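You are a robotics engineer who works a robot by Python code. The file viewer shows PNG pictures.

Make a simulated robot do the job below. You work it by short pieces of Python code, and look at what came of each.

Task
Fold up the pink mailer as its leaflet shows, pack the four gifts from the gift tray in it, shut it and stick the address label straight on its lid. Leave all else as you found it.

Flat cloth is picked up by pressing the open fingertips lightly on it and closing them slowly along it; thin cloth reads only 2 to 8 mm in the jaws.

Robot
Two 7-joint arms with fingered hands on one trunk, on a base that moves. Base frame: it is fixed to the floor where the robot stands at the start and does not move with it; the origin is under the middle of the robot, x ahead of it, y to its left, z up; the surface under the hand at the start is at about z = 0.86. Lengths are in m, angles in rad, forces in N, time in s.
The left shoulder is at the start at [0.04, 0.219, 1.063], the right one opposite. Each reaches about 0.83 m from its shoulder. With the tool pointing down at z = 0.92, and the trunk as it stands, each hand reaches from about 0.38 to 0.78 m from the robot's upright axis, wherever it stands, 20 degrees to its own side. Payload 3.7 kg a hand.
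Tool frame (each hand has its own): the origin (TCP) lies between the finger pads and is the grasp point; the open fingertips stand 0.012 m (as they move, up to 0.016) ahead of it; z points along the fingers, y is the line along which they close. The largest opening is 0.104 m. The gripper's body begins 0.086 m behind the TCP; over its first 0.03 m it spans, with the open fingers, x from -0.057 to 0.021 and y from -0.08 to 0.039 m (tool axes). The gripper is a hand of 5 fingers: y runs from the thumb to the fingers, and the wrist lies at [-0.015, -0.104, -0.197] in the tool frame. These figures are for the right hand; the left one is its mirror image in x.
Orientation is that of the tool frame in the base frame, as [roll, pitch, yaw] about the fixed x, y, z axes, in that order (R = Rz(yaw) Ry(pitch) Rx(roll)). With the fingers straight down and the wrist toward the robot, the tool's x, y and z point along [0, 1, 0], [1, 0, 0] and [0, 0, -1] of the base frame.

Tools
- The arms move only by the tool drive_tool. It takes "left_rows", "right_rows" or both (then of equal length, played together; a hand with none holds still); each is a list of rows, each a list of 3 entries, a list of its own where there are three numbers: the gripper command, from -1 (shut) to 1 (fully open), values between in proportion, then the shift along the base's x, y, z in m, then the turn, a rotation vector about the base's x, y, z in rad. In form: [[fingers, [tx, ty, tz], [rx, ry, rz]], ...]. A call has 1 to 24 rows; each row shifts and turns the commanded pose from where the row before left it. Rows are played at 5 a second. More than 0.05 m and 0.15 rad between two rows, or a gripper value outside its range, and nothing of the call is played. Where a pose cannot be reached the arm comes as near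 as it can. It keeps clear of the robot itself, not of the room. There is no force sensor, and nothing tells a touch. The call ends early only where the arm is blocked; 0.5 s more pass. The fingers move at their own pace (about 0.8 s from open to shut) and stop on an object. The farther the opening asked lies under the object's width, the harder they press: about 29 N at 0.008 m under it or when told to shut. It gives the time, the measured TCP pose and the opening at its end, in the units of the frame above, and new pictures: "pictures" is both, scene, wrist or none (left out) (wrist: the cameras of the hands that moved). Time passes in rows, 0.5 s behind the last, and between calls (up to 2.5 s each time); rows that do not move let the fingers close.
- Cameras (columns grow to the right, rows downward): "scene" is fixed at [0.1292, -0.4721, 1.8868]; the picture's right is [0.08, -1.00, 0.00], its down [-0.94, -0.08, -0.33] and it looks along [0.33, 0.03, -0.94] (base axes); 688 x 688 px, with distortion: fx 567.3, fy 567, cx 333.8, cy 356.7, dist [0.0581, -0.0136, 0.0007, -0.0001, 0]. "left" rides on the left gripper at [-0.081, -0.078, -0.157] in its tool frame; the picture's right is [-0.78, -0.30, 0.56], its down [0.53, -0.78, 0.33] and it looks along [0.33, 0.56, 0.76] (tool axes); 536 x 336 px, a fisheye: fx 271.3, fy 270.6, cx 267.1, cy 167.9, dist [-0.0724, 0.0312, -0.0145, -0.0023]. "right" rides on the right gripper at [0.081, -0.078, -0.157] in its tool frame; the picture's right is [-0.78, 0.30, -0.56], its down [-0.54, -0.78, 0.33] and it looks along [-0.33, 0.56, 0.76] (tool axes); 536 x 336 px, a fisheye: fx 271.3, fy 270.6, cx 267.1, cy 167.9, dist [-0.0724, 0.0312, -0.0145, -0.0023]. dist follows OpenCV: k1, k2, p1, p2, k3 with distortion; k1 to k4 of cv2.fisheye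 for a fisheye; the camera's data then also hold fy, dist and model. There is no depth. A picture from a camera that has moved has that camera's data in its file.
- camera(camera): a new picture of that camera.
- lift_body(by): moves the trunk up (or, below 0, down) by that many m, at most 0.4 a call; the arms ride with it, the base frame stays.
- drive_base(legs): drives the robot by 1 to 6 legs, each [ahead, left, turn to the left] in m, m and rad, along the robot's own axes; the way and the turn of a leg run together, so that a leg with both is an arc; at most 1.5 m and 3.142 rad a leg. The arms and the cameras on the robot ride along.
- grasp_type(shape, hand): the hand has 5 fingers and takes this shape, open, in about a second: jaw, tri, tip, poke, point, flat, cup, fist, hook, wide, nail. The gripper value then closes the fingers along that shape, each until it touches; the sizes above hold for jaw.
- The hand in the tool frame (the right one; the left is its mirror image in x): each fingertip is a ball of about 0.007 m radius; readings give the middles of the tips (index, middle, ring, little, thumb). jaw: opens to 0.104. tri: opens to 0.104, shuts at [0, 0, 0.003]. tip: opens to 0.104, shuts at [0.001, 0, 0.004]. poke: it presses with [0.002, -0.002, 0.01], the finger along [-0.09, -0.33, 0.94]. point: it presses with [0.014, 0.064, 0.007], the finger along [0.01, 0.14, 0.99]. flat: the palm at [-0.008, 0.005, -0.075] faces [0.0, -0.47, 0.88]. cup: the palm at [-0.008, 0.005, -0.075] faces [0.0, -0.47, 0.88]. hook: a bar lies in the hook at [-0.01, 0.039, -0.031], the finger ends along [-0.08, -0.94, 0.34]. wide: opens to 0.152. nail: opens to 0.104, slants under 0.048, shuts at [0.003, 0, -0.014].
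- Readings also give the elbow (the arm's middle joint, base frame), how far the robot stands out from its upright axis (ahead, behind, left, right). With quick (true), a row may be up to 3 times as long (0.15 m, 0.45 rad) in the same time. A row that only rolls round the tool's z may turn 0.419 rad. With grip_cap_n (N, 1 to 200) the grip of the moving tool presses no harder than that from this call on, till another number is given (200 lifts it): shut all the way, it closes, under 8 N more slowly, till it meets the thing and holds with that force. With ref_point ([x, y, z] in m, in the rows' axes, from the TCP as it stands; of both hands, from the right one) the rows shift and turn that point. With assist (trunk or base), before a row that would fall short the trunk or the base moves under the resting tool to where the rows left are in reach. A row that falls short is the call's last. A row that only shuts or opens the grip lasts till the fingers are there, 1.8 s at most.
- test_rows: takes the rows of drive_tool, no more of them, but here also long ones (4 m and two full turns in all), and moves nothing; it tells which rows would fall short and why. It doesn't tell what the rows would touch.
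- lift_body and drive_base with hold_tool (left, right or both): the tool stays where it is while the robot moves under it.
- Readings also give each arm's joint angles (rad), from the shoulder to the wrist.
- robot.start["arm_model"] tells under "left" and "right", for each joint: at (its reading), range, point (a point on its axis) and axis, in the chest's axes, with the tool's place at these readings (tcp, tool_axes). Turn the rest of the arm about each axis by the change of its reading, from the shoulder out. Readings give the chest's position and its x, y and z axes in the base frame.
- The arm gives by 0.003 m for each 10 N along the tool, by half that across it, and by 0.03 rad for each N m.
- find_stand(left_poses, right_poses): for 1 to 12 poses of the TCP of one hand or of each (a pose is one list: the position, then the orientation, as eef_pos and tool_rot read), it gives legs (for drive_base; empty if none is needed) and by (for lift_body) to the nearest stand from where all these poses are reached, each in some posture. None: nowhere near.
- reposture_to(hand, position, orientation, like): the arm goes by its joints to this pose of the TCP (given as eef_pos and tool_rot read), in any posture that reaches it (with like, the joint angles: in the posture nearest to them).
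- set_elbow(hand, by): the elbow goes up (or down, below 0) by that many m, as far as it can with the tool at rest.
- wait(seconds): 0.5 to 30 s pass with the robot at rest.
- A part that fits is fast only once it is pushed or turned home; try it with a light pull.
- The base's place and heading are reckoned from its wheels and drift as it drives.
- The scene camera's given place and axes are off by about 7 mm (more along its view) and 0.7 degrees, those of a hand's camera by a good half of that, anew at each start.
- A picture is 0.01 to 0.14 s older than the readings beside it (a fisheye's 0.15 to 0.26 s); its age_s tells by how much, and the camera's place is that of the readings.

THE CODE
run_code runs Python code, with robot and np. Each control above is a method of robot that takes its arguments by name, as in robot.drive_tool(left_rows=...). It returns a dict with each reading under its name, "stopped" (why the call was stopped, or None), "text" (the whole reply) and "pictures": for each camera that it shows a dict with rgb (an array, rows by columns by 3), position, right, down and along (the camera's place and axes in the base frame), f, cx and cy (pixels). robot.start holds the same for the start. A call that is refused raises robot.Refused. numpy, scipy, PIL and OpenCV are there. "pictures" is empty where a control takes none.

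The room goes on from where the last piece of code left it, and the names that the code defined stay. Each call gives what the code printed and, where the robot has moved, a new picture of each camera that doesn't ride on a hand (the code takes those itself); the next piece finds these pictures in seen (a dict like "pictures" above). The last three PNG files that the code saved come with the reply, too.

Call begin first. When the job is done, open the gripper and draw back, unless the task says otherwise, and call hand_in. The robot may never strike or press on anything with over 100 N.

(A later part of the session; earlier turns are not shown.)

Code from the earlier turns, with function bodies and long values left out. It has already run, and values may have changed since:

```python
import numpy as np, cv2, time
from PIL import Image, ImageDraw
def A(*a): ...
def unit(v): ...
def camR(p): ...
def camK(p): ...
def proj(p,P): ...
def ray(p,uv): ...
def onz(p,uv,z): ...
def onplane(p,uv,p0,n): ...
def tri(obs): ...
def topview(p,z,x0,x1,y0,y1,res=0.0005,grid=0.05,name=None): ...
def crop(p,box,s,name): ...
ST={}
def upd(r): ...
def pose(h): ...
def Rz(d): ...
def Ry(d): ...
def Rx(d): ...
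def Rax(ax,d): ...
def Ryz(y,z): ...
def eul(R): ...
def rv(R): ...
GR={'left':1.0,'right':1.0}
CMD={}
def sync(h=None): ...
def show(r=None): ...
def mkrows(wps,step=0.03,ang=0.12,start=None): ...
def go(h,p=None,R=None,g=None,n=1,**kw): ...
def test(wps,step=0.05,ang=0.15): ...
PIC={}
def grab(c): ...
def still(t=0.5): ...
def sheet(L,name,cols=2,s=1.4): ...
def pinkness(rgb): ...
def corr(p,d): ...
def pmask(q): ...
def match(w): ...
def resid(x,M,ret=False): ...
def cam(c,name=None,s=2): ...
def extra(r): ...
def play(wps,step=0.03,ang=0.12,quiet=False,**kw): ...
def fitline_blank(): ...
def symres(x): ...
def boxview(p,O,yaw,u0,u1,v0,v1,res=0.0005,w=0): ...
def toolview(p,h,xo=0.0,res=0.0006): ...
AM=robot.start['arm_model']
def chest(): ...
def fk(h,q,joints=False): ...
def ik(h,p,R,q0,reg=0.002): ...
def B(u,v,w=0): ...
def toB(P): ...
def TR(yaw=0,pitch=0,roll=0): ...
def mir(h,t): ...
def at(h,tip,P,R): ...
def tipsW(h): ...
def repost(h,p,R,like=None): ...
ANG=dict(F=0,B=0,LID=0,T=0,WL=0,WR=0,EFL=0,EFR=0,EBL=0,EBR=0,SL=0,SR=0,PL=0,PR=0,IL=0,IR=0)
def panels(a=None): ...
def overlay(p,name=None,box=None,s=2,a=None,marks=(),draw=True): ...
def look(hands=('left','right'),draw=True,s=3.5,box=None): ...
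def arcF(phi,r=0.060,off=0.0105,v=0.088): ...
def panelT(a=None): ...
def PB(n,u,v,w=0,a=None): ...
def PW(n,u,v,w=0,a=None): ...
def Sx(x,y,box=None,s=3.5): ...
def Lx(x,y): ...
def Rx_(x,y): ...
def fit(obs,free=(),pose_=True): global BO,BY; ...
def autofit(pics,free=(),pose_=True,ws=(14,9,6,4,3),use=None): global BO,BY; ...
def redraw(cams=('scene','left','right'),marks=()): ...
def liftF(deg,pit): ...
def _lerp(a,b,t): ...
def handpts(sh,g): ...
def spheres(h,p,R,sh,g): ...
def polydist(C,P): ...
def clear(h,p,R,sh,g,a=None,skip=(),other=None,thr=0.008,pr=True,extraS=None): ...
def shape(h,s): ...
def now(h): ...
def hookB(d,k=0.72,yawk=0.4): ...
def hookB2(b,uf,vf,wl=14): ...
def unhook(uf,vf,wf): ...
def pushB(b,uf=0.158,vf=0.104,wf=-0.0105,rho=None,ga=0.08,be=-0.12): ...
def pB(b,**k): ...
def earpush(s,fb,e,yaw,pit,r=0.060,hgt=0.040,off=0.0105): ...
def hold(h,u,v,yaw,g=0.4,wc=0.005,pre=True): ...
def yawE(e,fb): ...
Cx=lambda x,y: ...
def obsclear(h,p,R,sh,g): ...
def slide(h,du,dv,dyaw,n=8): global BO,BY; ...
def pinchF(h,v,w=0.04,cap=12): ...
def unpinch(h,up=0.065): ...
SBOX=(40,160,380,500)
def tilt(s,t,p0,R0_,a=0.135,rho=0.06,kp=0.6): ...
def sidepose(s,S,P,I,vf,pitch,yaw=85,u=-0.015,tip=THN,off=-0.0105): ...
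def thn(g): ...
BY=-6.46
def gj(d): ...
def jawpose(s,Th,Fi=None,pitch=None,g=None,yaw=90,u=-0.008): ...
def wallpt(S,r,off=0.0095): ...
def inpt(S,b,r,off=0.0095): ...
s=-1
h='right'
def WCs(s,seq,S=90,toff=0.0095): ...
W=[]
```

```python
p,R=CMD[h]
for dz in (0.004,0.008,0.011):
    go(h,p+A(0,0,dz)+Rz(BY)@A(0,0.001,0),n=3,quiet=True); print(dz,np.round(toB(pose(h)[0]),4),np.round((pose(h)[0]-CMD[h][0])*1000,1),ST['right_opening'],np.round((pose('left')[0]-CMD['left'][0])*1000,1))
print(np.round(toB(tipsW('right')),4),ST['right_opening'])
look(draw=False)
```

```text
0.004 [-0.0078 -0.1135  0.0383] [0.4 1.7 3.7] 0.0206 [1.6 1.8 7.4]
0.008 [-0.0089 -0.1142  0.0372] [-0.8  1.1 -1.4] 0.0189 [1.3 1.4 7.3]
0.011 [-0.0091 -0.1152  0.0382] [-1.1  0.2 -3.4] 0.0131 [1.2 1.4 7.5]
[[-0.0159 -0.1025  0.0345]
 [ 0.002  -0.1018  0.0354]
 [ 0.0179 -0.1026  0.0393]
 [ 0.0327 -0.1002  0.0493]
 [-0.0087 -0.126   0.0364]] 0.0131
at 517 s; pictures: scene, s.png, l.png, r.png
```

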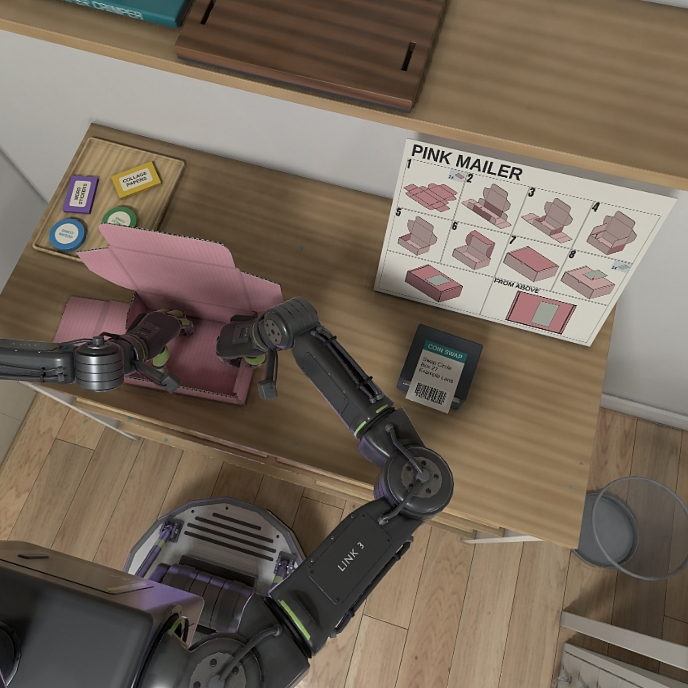

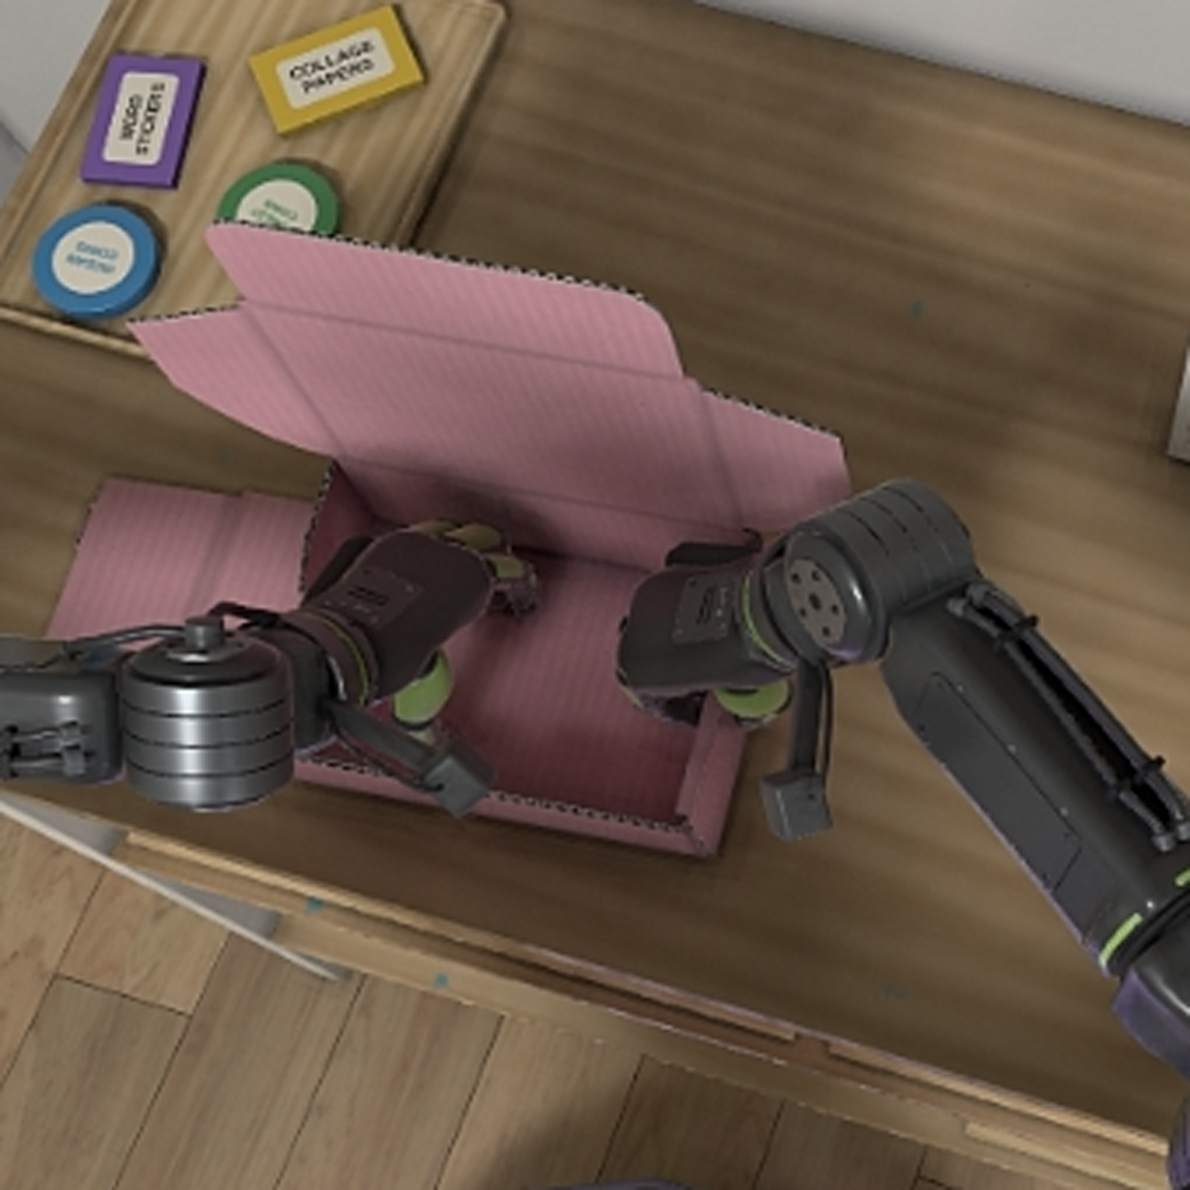

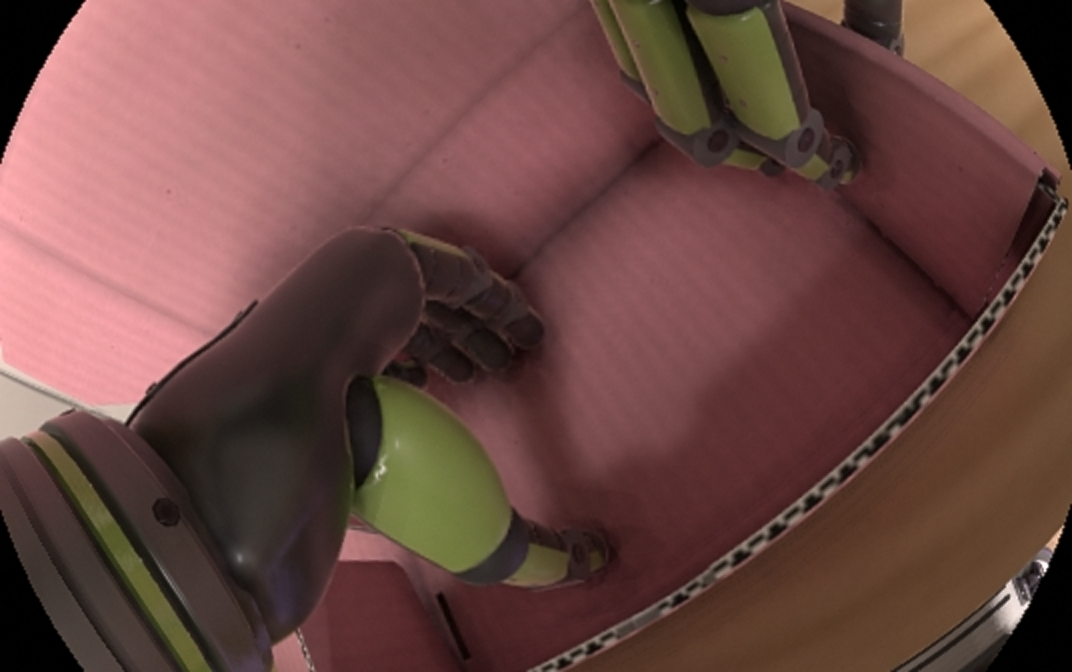

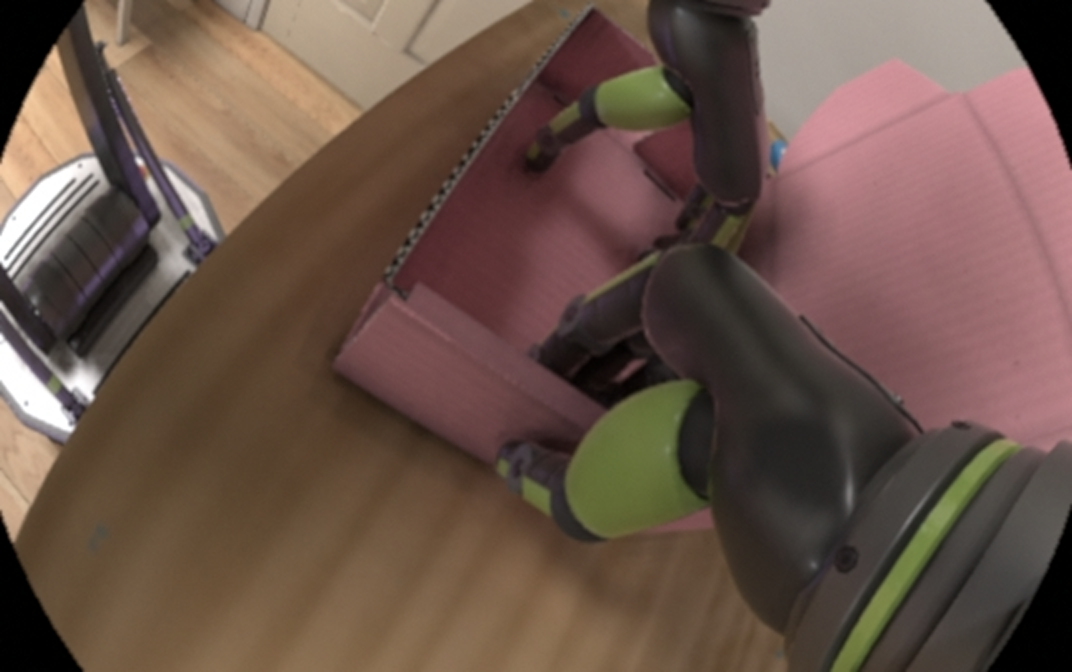

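```python
p,R=CMD[h]
go(h,p+A(0,0,0.001)+Rz(BY)@A(0,-0.001,0),g=-1,n=4,quiet=True); still(0.5)
print(np.round(toB(pose(h)[0]),4),np.round((pose(h)[0]-CMD[h][0])*1000,1),ST['right_opening'],np.round((pose('left')[0]-CMD['left'][0])*1000,1))
print(np.round(toB(tipsW('right')),4),ST['right_opening'])
look(('left',),draw=False)
overlay(PIC['left'],'lz.png',(340,0,536,200),5,draw=True)
```

```text
[-0.0094 -0.1159  0.0394] [-1.4  0.5 -3.2] 0.0098 [1.2 1.5 7.6]
[[-0.0161 -0.1055  0.036 ]
 [ 0.0021 -0.1044  0.0374]
 [ 0.018  -0.1044  0.0395]
 [ 0.0325 -0.1044  0.0509]
 [-0.0105 -0.1242  0.0386]] 0.0098
at 519 s; pictures: scene, s.png, l.png, lz.png
```

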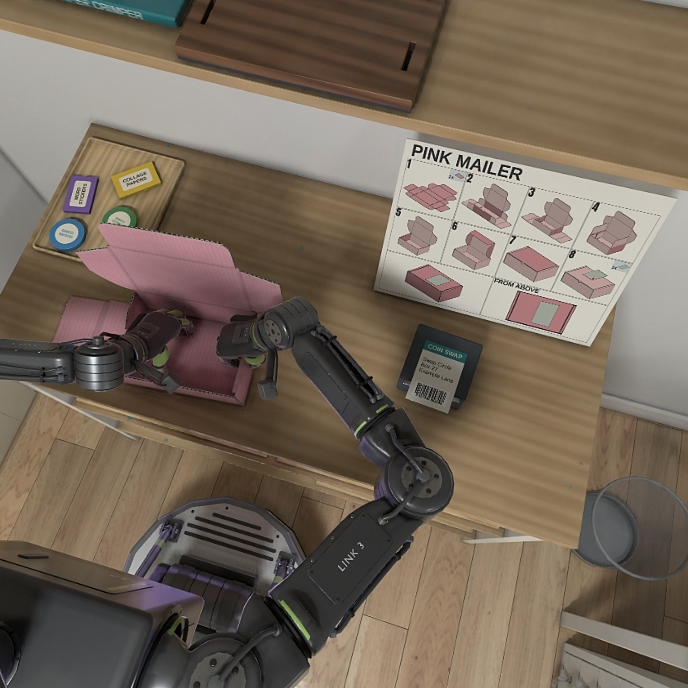

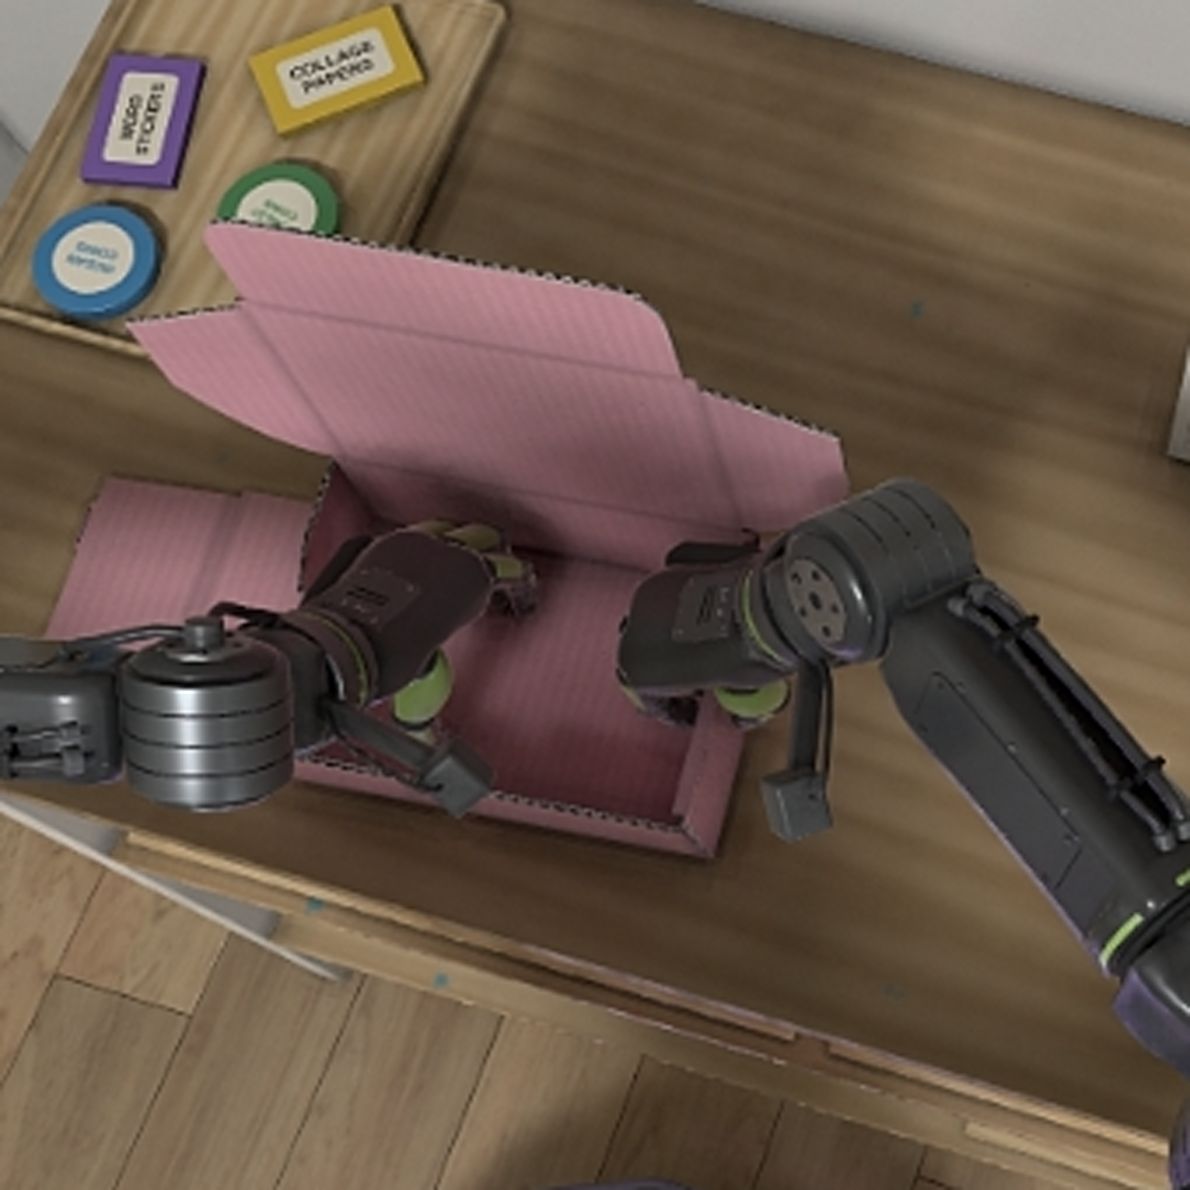

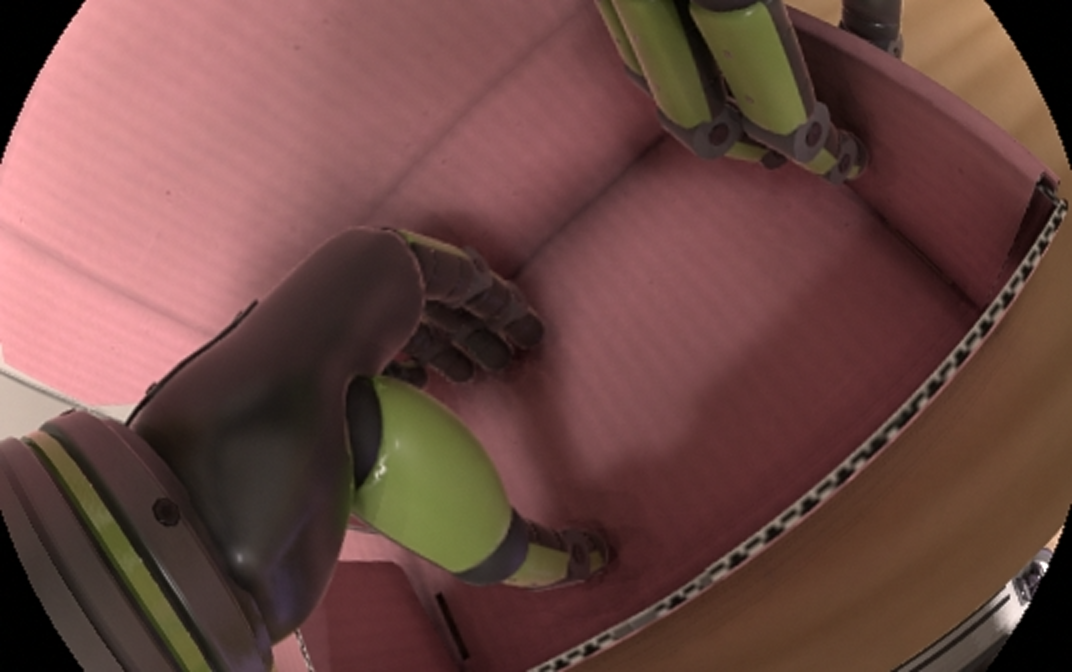

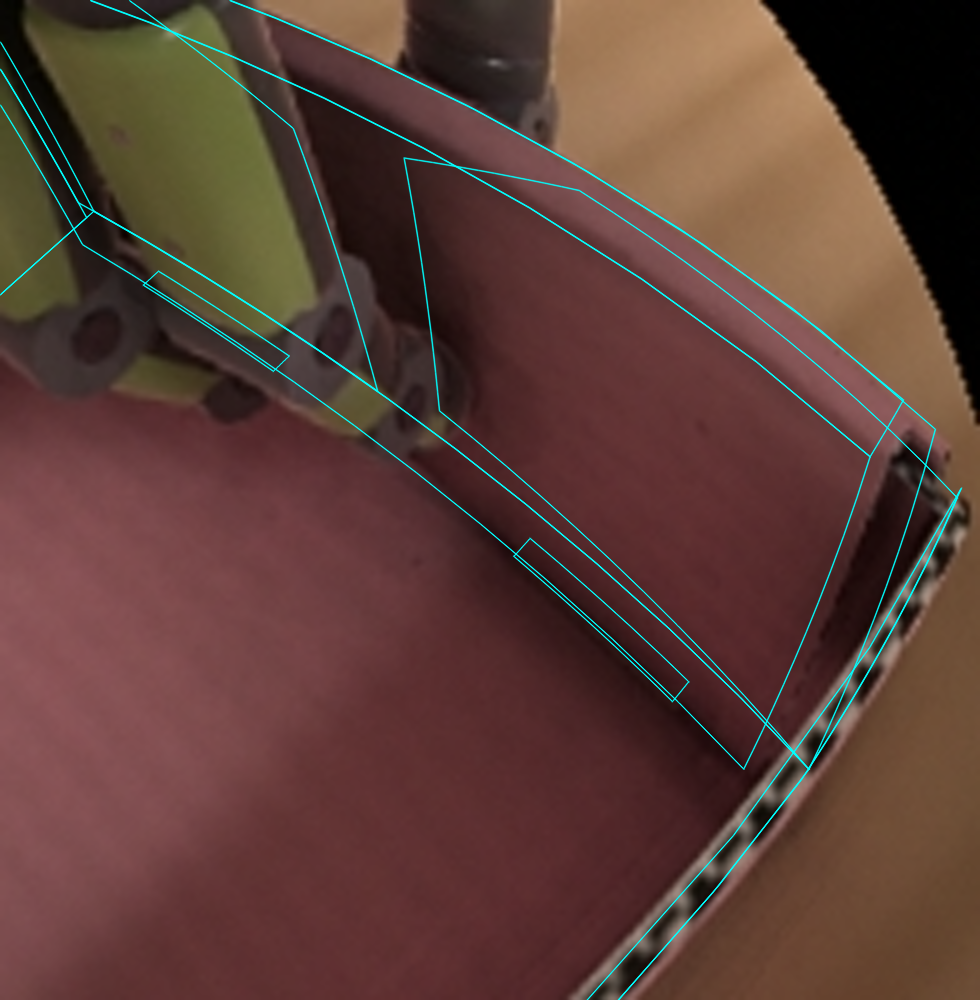

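```python
p,R=CMD[h]
go(h,p+A(0,0,-0.008),n=4,quiet=True); print(np.round((pose(h)[0]-CMD[h][0])*1000,1),ST['right_opening'])
im0=overlay(cam('left'),None,(380,40,536,200),4,draw=False)
go(h,p+A(0,0,-0.004),n=2,quiet=True); print(np.round((pose(h)[0]-CMD[h][0])*1000,1),ST['right_opening'])
go(h,g=-0.55,n=5,quiet=True); still(0.5); print(np.round((pose(h)[0]-CMD[h][0])*1000,1),ST['right_opening'])
im1=overlay(cam('left'),None,(380,40,536,200),4,draw=False)
Image.fromarray(np.hstack([im0,im1])).save('lz.png')
overlay(cam('right'),'r.png',draw=False)
```

```text
[-2.  -0.   3.2] 0.0092
[-2.  -0.1 -0.3] 0.009
[-1.1  3.1  0.6] 0.0224
at 524 s; pictures: scene, lz.png, r.png
```

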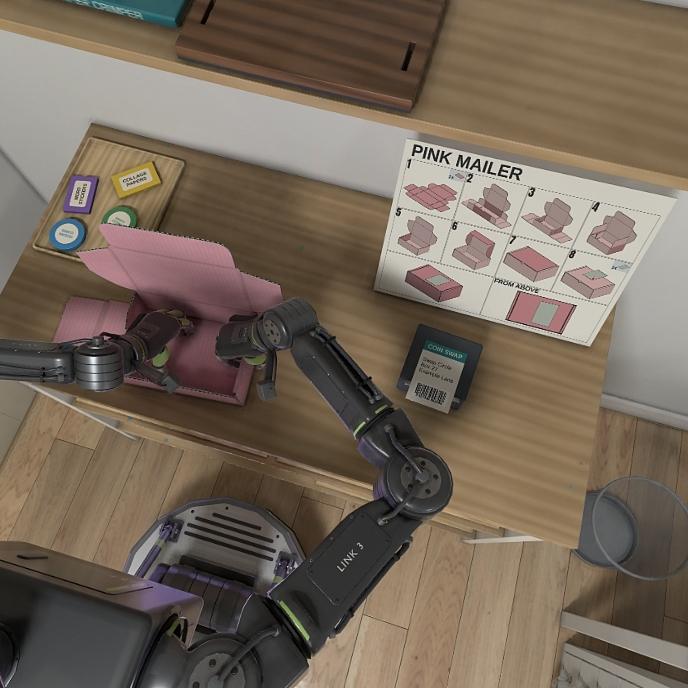

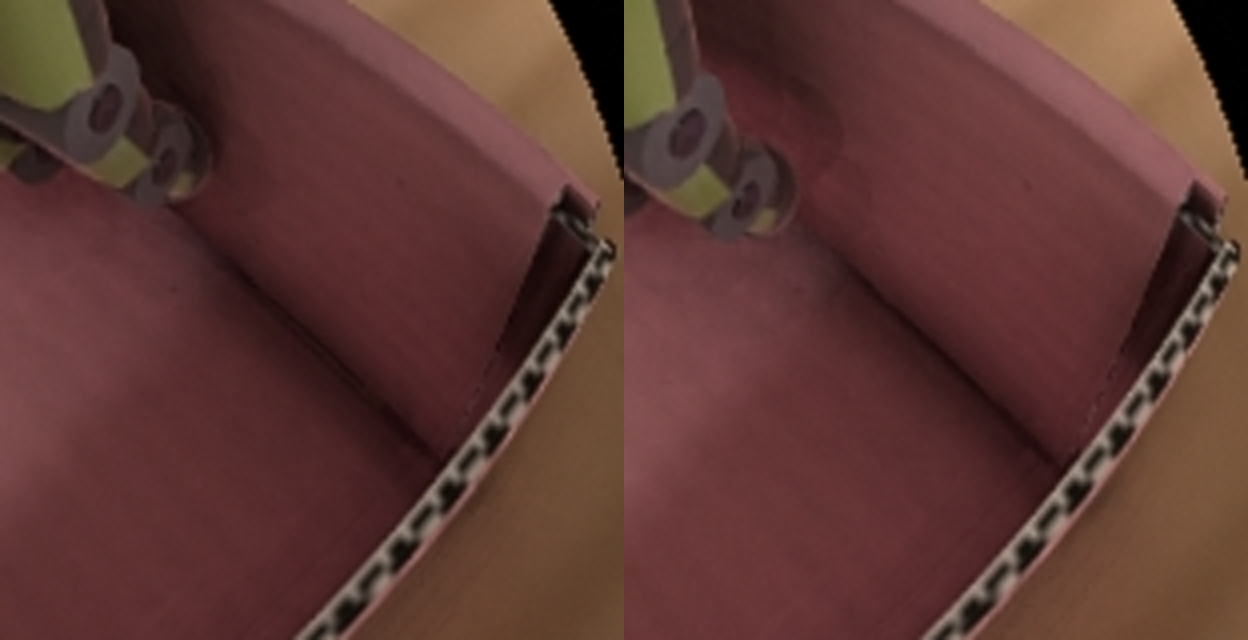

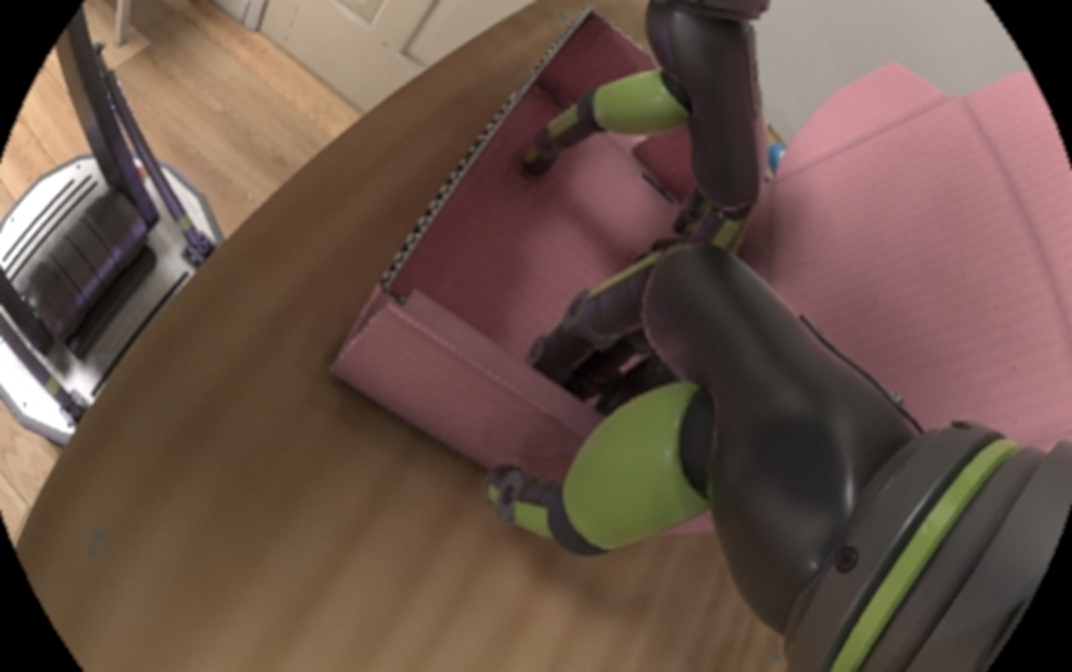

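```python
p,R=CMD[h]
go(h,g=0,n=4,quiet=True)
go(h,p+A(0,0,0.085),step=0.02,quiet=True)
go(h,B(-0.02,-0.2,0.15),TR(80,15),step=0.03)
autofit([cam('scene'),cam('right'),cam('left')],['B','LID','T','F'],pose_=True,ws=(6,4,3))
overlay(PIC['scene'],'s.png',SBOX,3.5); overlay(PIC['left'],'l.png',draw=False); overlay(PIC['right'],'r.png',draw=False)
```

```text
L [ 0.4598 -0.1255  0.8734] [179.7   0.1  73.8] open 0.0725  err [2.7 1.9 6.6] ang 0.3 q [ 1.17  0.67 -1.52  2.03  0.56 -1.36  1.36] elb [0.34 0.21 1.09]
R [ 0.4181 -0.3491  1.0109] [164.9   0.1 163.8] open 0.0502  err [-0.1  2.3  0.1] ang 0.3 q [ 1.26  0.92 -1.2   1.69  2.07 -1.08 -0.9 ] elb [ 0.13 -0.63  1.14]
t 528.6 stopped None
BO [ 0.4576 -0.155   0.8608] BY -6.49 {'B': 87.0, 'LID': -1.0, 'T': 1.7, 'F': 86.2} n 620 med 0.33
at 529 s; pictures: scene, s.png, l.png, r.png
```

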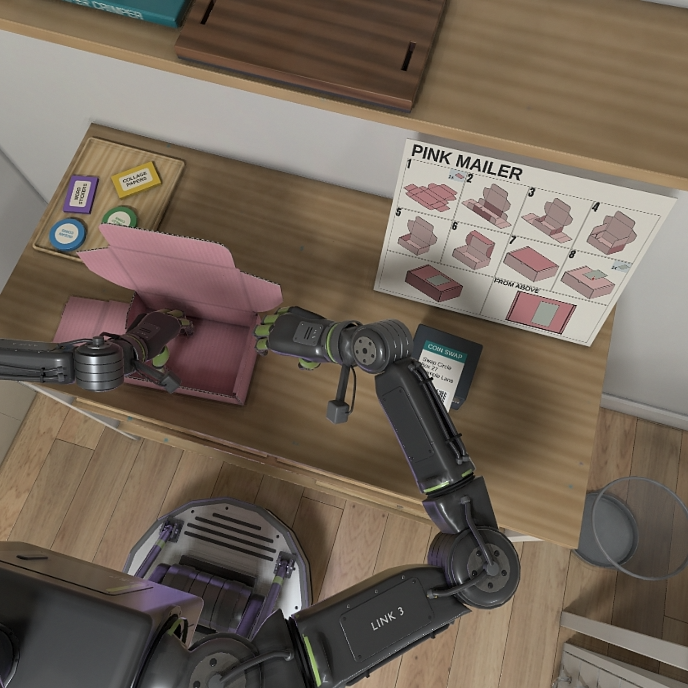

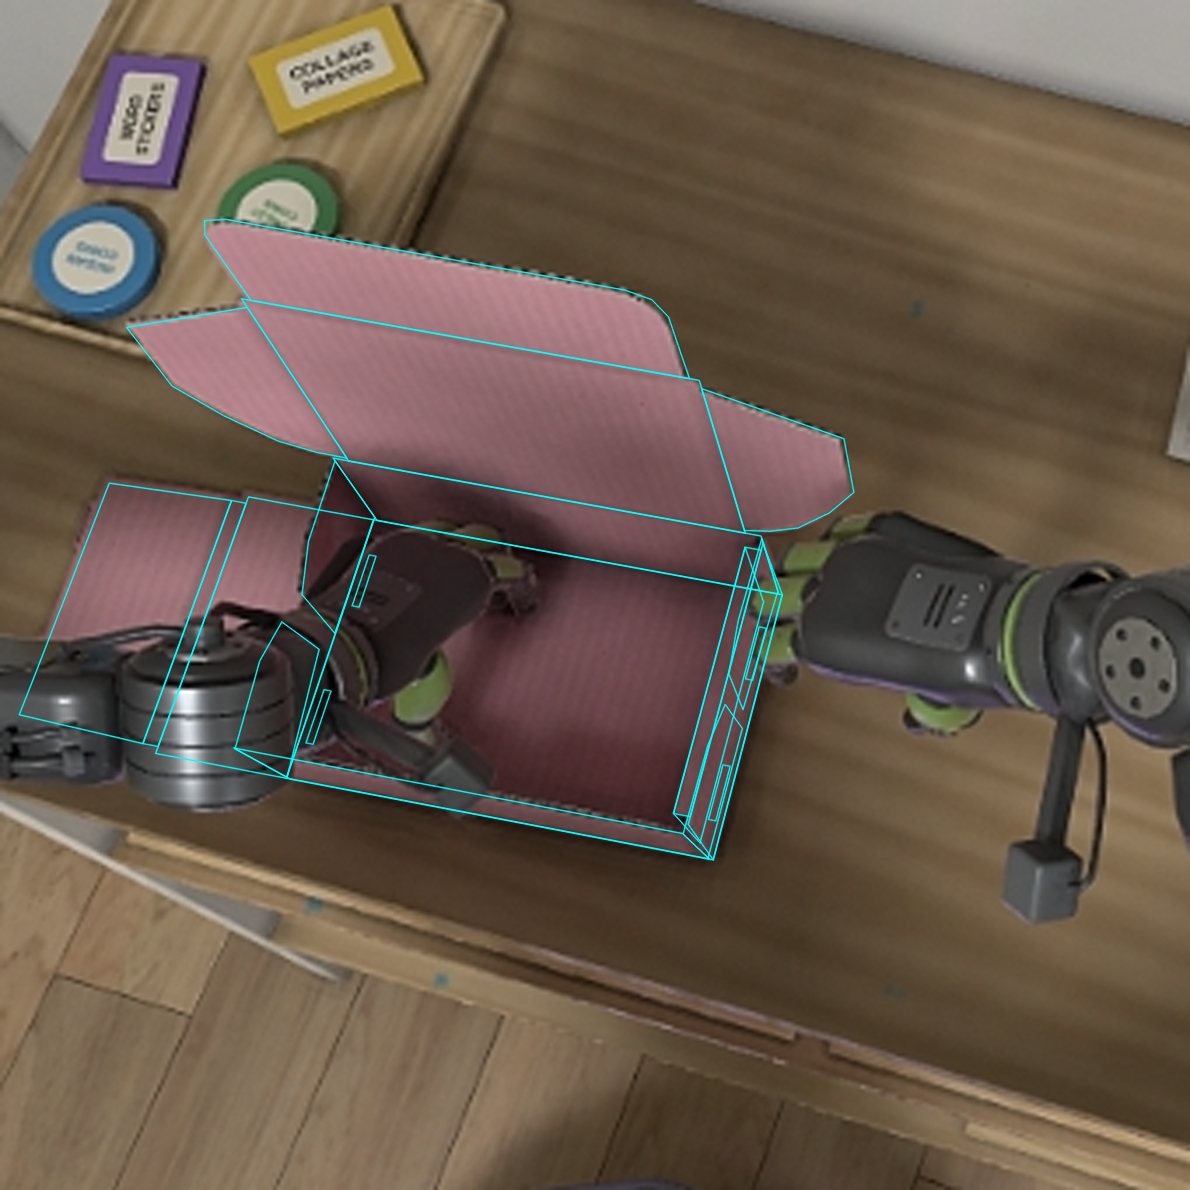

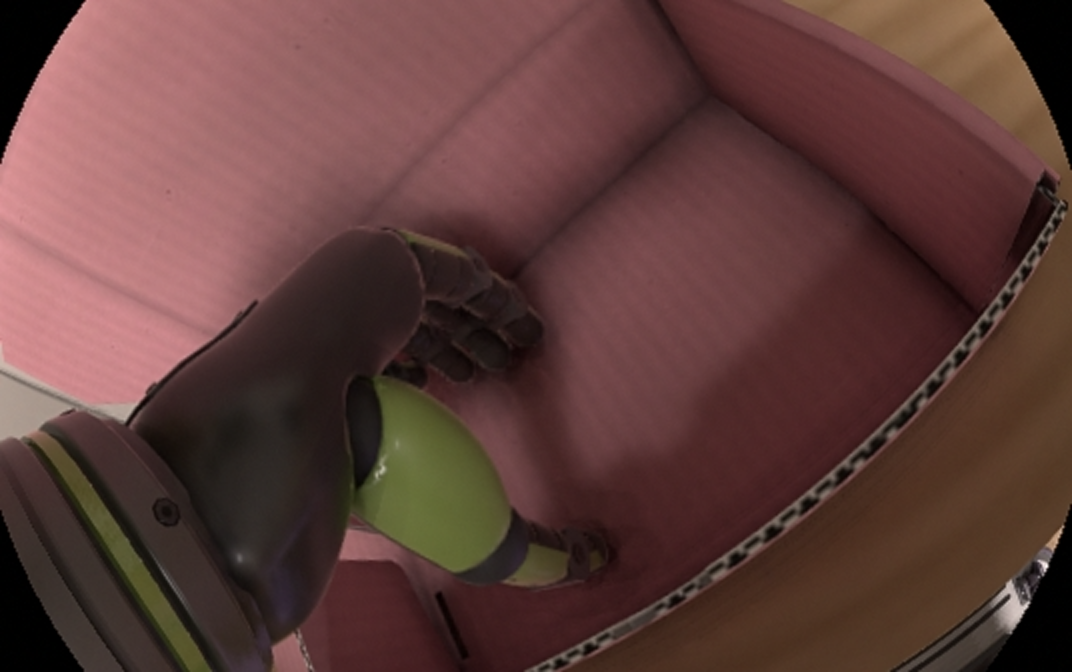

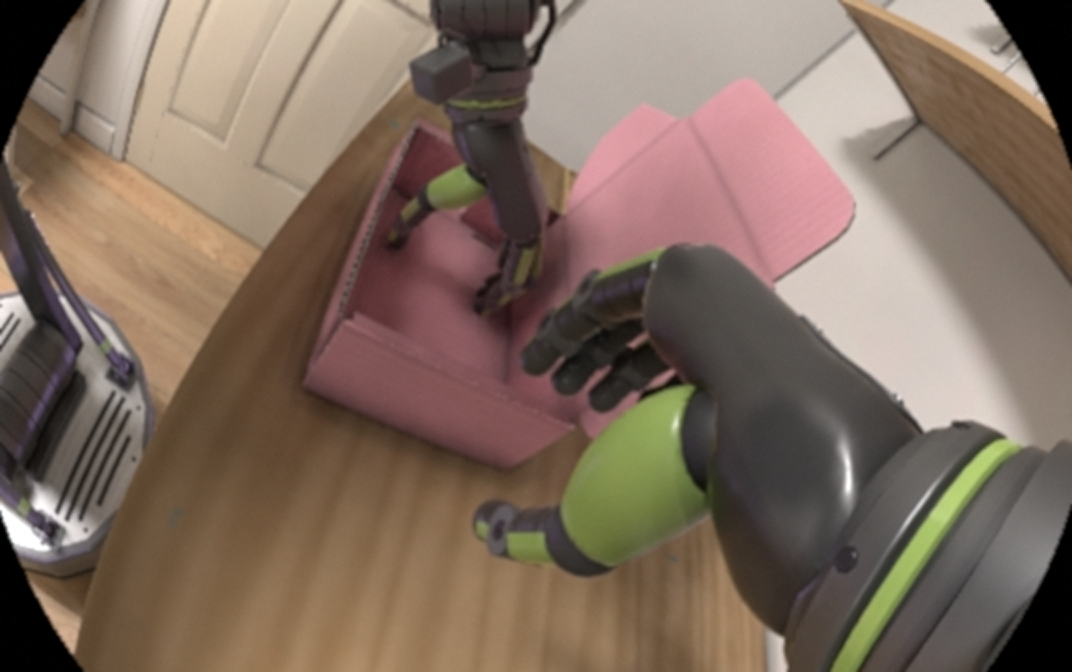

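```python
print(onz(PIC['right'],A(125,165)/2,0),onz(PIC['right'],A(265,248)/2,0),onz(PIC['right'],A(5,110)/2,0))
print({k:ST[k] for k in ST if 'stand' in k or 'robot' in k or 'chest' in k or 'trunk' in k})
p,R=CMD['left']
go('left',p+A(0,0,0.02),step=0.01,quiet=True)
go('left',p+A(-0.01,0,0.125),step=0.03,quiet=True)
s=1;h='left'
pH,RH,a,C=sidepose(1,7,4,4,.262,24)
Wt=[{h:(B(-0.03,0.15,0.15),TR(-50,15),0.4)},{h:(pH+Rz(BY)@A(0,0.03,0.08),RH,0)},{h:(pH+Rz(BY)@A(0,0.03,0),RH,0)},{h:(pH,RH,0)}]
for S,P,I,vf,pt in [(35,8,8,.256,24),(70,12,12,.25,22),(90,39,39,.25,20),(90,57,57,.25,0)]:
    p,R,a,C=sidepose(1,S,P,I,vf,pt); Wt.append({h:(p,R,0)})
p,R,g,pt=jawpose(s,(0.185,0.037),pitch=44,g=1); Wt.append({h:(p,R,1)})
p,R,g,_=jawpose(s,wallpt(90,0.058),pitch=52,g=1); Wt.append({h:(p,R,1)})
p,R,g,_=jawpose(s,wallpt(90,0.03),pitch=-3,g=-0.8); Wt.append({h:(p,R,1)})
r=test(Wt)
q=ST['left_joint angles']
for w in Wt:
    q,e,ea,elb=ik(h,w[h][0],w[h][1],q); print(np.round(q,2),round(e,4),round(ea,3),np.round(elb,2))
print(np.array(AM['left']['range']).T)
```

```text
[[-0.1966  0.7621  0.    ]] [[0.3533 0.6711 0.    ]] [[-0.8323  0.7797  0.    ]]
{'trunk travel left (down, up)': [-0.428, 0.043], 'robot x, y, heading': [-0.0161, -0.1283, -0.197], 'stands out': [0.537, 0.324, 0.464, 0.535], 'chest position': [-0.0147, -0.1273, 1.1913], 'chest axes': [[0.9799, -0.1993, -0.0009], [0.1993, 0.9799, 0.0003], [0.0008, -0.0005, 1.0]]}
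every row is in reach
left fingertips at the last pose, as now bent (base frame): [[0.453, -0.081, 0.886], [0.469, -0.083, 0.886], [0.486, -0.086, 0.89], [0.5, -0.088, 0.902], [0.468, 0.005, 0.891]]
[ 1.25  1.4  -1.29  2.22  1.48 -0.67  0.04] 0.0 0.0 [0.2  0.37 1.17]
[ 0.86  1.28 -0.98  1.47  2.47 -1.24 -1.52] 0.0 0.0 [0.22 0.36 1.13]
[ 0.74  1.19 -1.02  1.35  2.47 -1.19 -1.7 ] 0.0 0.0 [0.22 0.34 1.1 ]
[ 0.75  1.17 -1.03  1.42  2.44 -1.11 -1.64] 0.0 0.0 [0.23 0.34 1.1 ]
[ 0.87  1.21 -1.02  1.61  2.39 -1.07 -1.41] 0.0 0.0 [0.23 0.35 1.12]
[ 1.02  1.12 -1.07  1.77  2.2  -0.97 -1.07] 0.0 0.0 [0.26 0.33 1.12]
[ 1.07  0.92 -1.19  1.8   1.96 -0.83 -0.84] 0.0 0.0 [0.3  0.28 1.1 ]
[ 1.22  0.78 -1.36  1.76  1.62 -1.   -0.53] 0.0 0.0 [0.33 0.24 1.11]
[ 0.56  0.96 -0.64  1.43  2.49 -1.25 -1.58] 0.0 0.0 [0.23 0.31 1.04]
[ 0.55  0.87 -0.62  1.5   2.54 -1.16 -1.57] 0.0 0.0 [0.24 0.29 1.02]
[ 0.89  0.85 -0.93  1.71  1.58 -1.3  -0.82] 0.0 0.0 [0.29 0.27 1.06]
[[-1.1519 -0.4014 -2.5656  0.0349 -2.8623 -2.0071 -3.002 ]
 [ 2.9671  2.5656  2.5656  2.5133  2.8623  2.0071  3.002 ]]
at 531 s; pictures: scene
```

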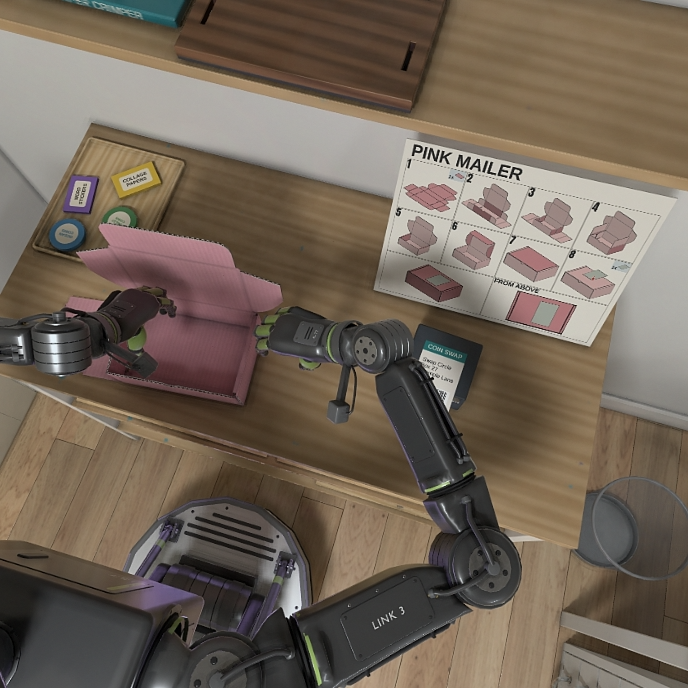

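```python
pH,RH,a,C=sidepose(1,7,4,4,.262,24,u=-0.012)
play([{h:(B(-0.03,0.15,0.16),TR(-50,15),0.4)},{h:(pH+Rz(BY)@A(0,0.03,0.08),RH,0.4)}],quiet=True)
shape('left','nail'); 
go('left',g=-0.12,n=5)
autofit([cam('scene'),cam('right'),cam('left')],['B','LID','T','F','WL'],pose_=True,ws=(6,4,3))
redraw()
```

```text
L [0.4811 0.1046 0.9537] [156.    0.   -1.4] open 0.0399  err [ 2.3  2.8 -2.1] ang 0.1 q [ 1.11  1.3  -1.3   1.44  2.57 -1.21 -1.59] elb [0.22 0.36 1.15]
R [ 0.4194 -0.3482  1.0113] [165.    0.1 163.9] open 0.0502  err [1.2 3.2 0.5] ang 0.1 q [ 1.27  0.92 -1.2   1.7   2.08 -1.08 -0.89] elb [ 0.13 -0.63  1.14]
t 538.7 stopped None
BO [ 0.4568 -0.1539  0.8608] BY -6.75 {'B': 86.0, 'LID': -0.1, 'T': 2.0, 'F': 86.8, 'WL': 9.1} n 948 med 0.46
at 539 s; pictures: scene, s.png, l.png, r.png
```

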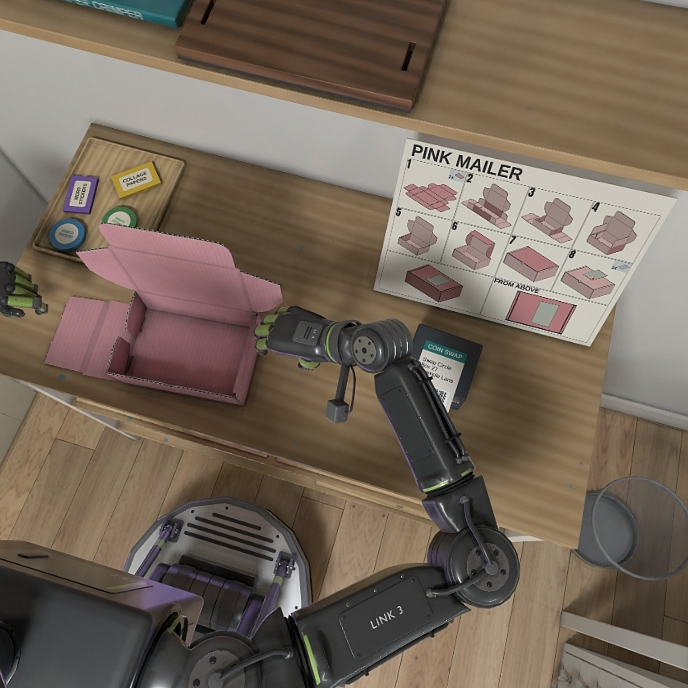

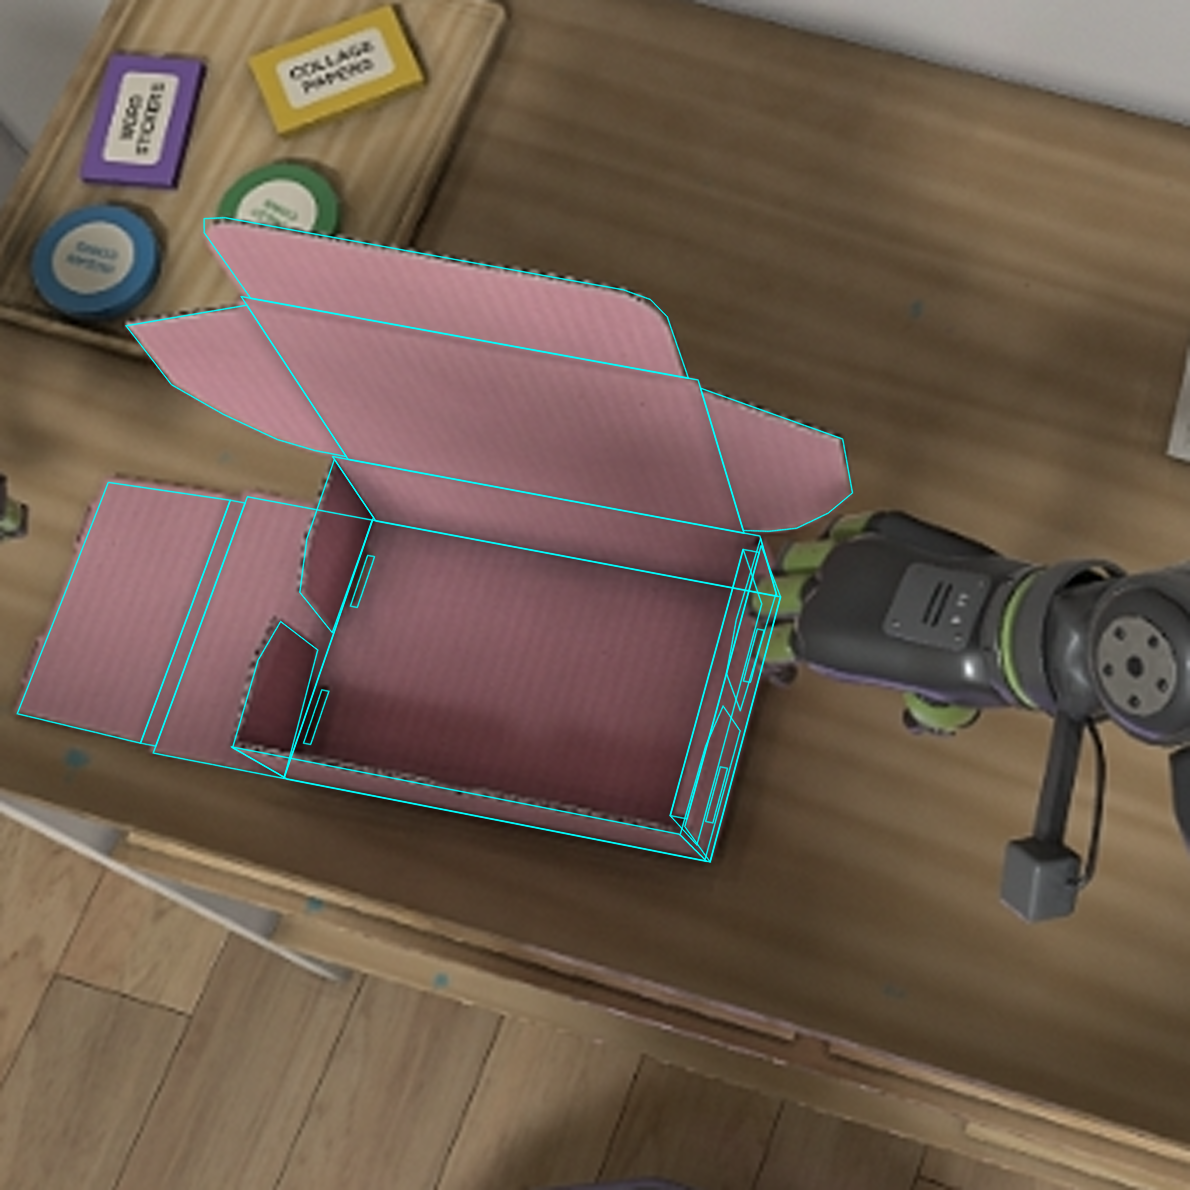

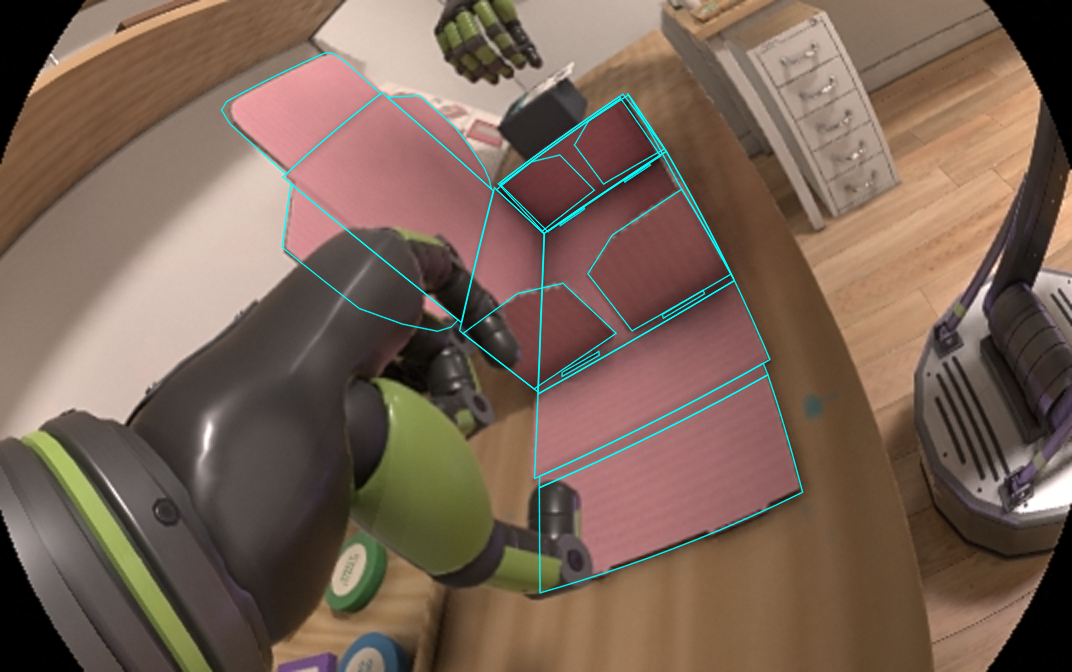

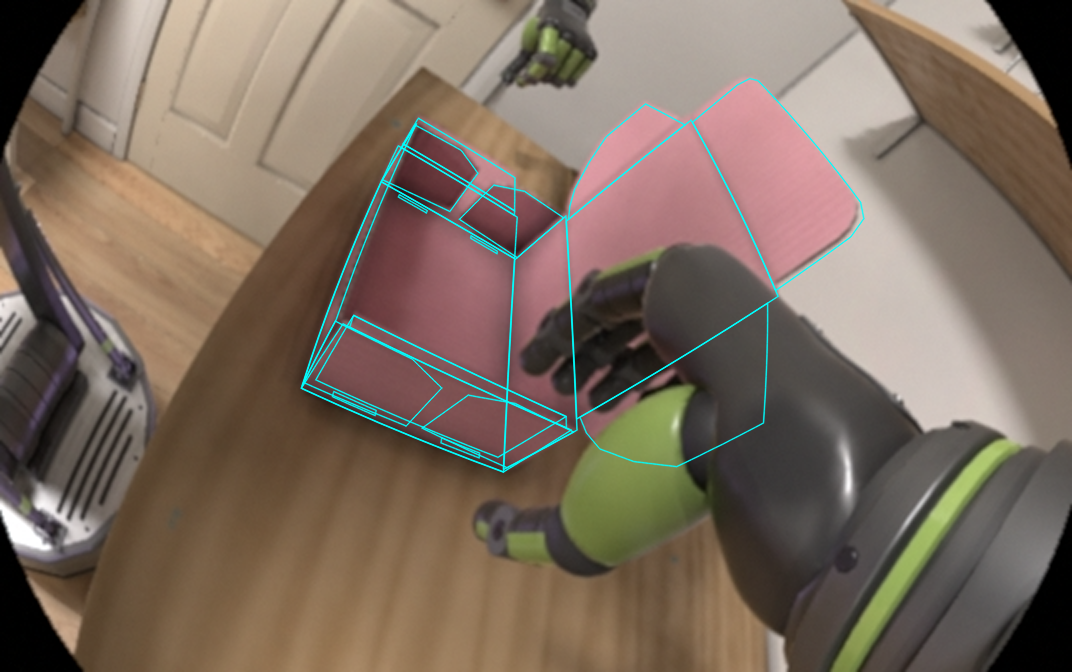

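```python
h='right'; R=TR(90,-3); pP=B(0.0,-0.1155,0.04)
clear(h,pP,R,'jaw',-0.2)
play([{h:(B(0,-0.1155,0.11),R,-0.2)},{h:(pP,R,-0.2),'step':0.02}],quiet=True)
go(h,g=-1,n=6,grip_cap_n=22); print(np.round(toB(tipsW(h)),4))
def tiltR(deg,p0,R0_):
    Q=Rax(Rz(BY)@A(1,0,0),deg); c=B(0,-0.12,-0.003); return c+Q@(p0-c),Q@R0_
play([{h:tiltR(d,pP,R)+(-1,),'n':2} for d in (2,4,6,7.5)])
look(draw=True)
```

```text
[]
L [0.4808 0.1048 0.9531] [156.    0.   -1.4] open 0.0443  err [ 2.   3.  -2.7] ang 0.1 q [ 1.11  1.3  -1.3   1.44  2.57 -1.21 -1.59] elb [0.22 0.36 1.15]
R [ 0.4415 -0.2677  0.901 ] [-176.8    0.1  173.5] open 0.0137  err [-1.8  0.9  0.2] ang 0.4 q [ 1.3   0.55 -1.44  1.52  1.75 -1.1  -0.81] elb [ 0.22 -0.55  1.12]
t 543.8 stopped None
[[-0.0078 -0.1016  0.0359]
 [ 0.0086 -0.1026  0.0367]
 [ 0.0252 -0.101   0.0402]
 [ 0.0406 -0.1007  0.0533]
 [-0.0031 -0.1213  0.0406]]
L [0.4808 0.1047 0.9532] [156.    0.   -1.4] open 0.0443  err [ 2.   2.9 -2.6] ang 0.1 q [ 1.11  1.3  -1.3   1.44  2.57 -1.21 -1.59] elb [0.22 0.36 1.15]
R [ 0.4423 -0.272   0.9012] [175.6  -0.  173.5] open 0.0129  err [-0.3  2.2  0.2] ang 0.3 q [ 1.22  0.6  -1.37  1.51  1.85 -1.06 -0.94] elb [ 0.2  -0.56  1.1 ]
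t 545.8 stopped None
at 546 s; pictures: scene, s.png, l.png, r.png
```

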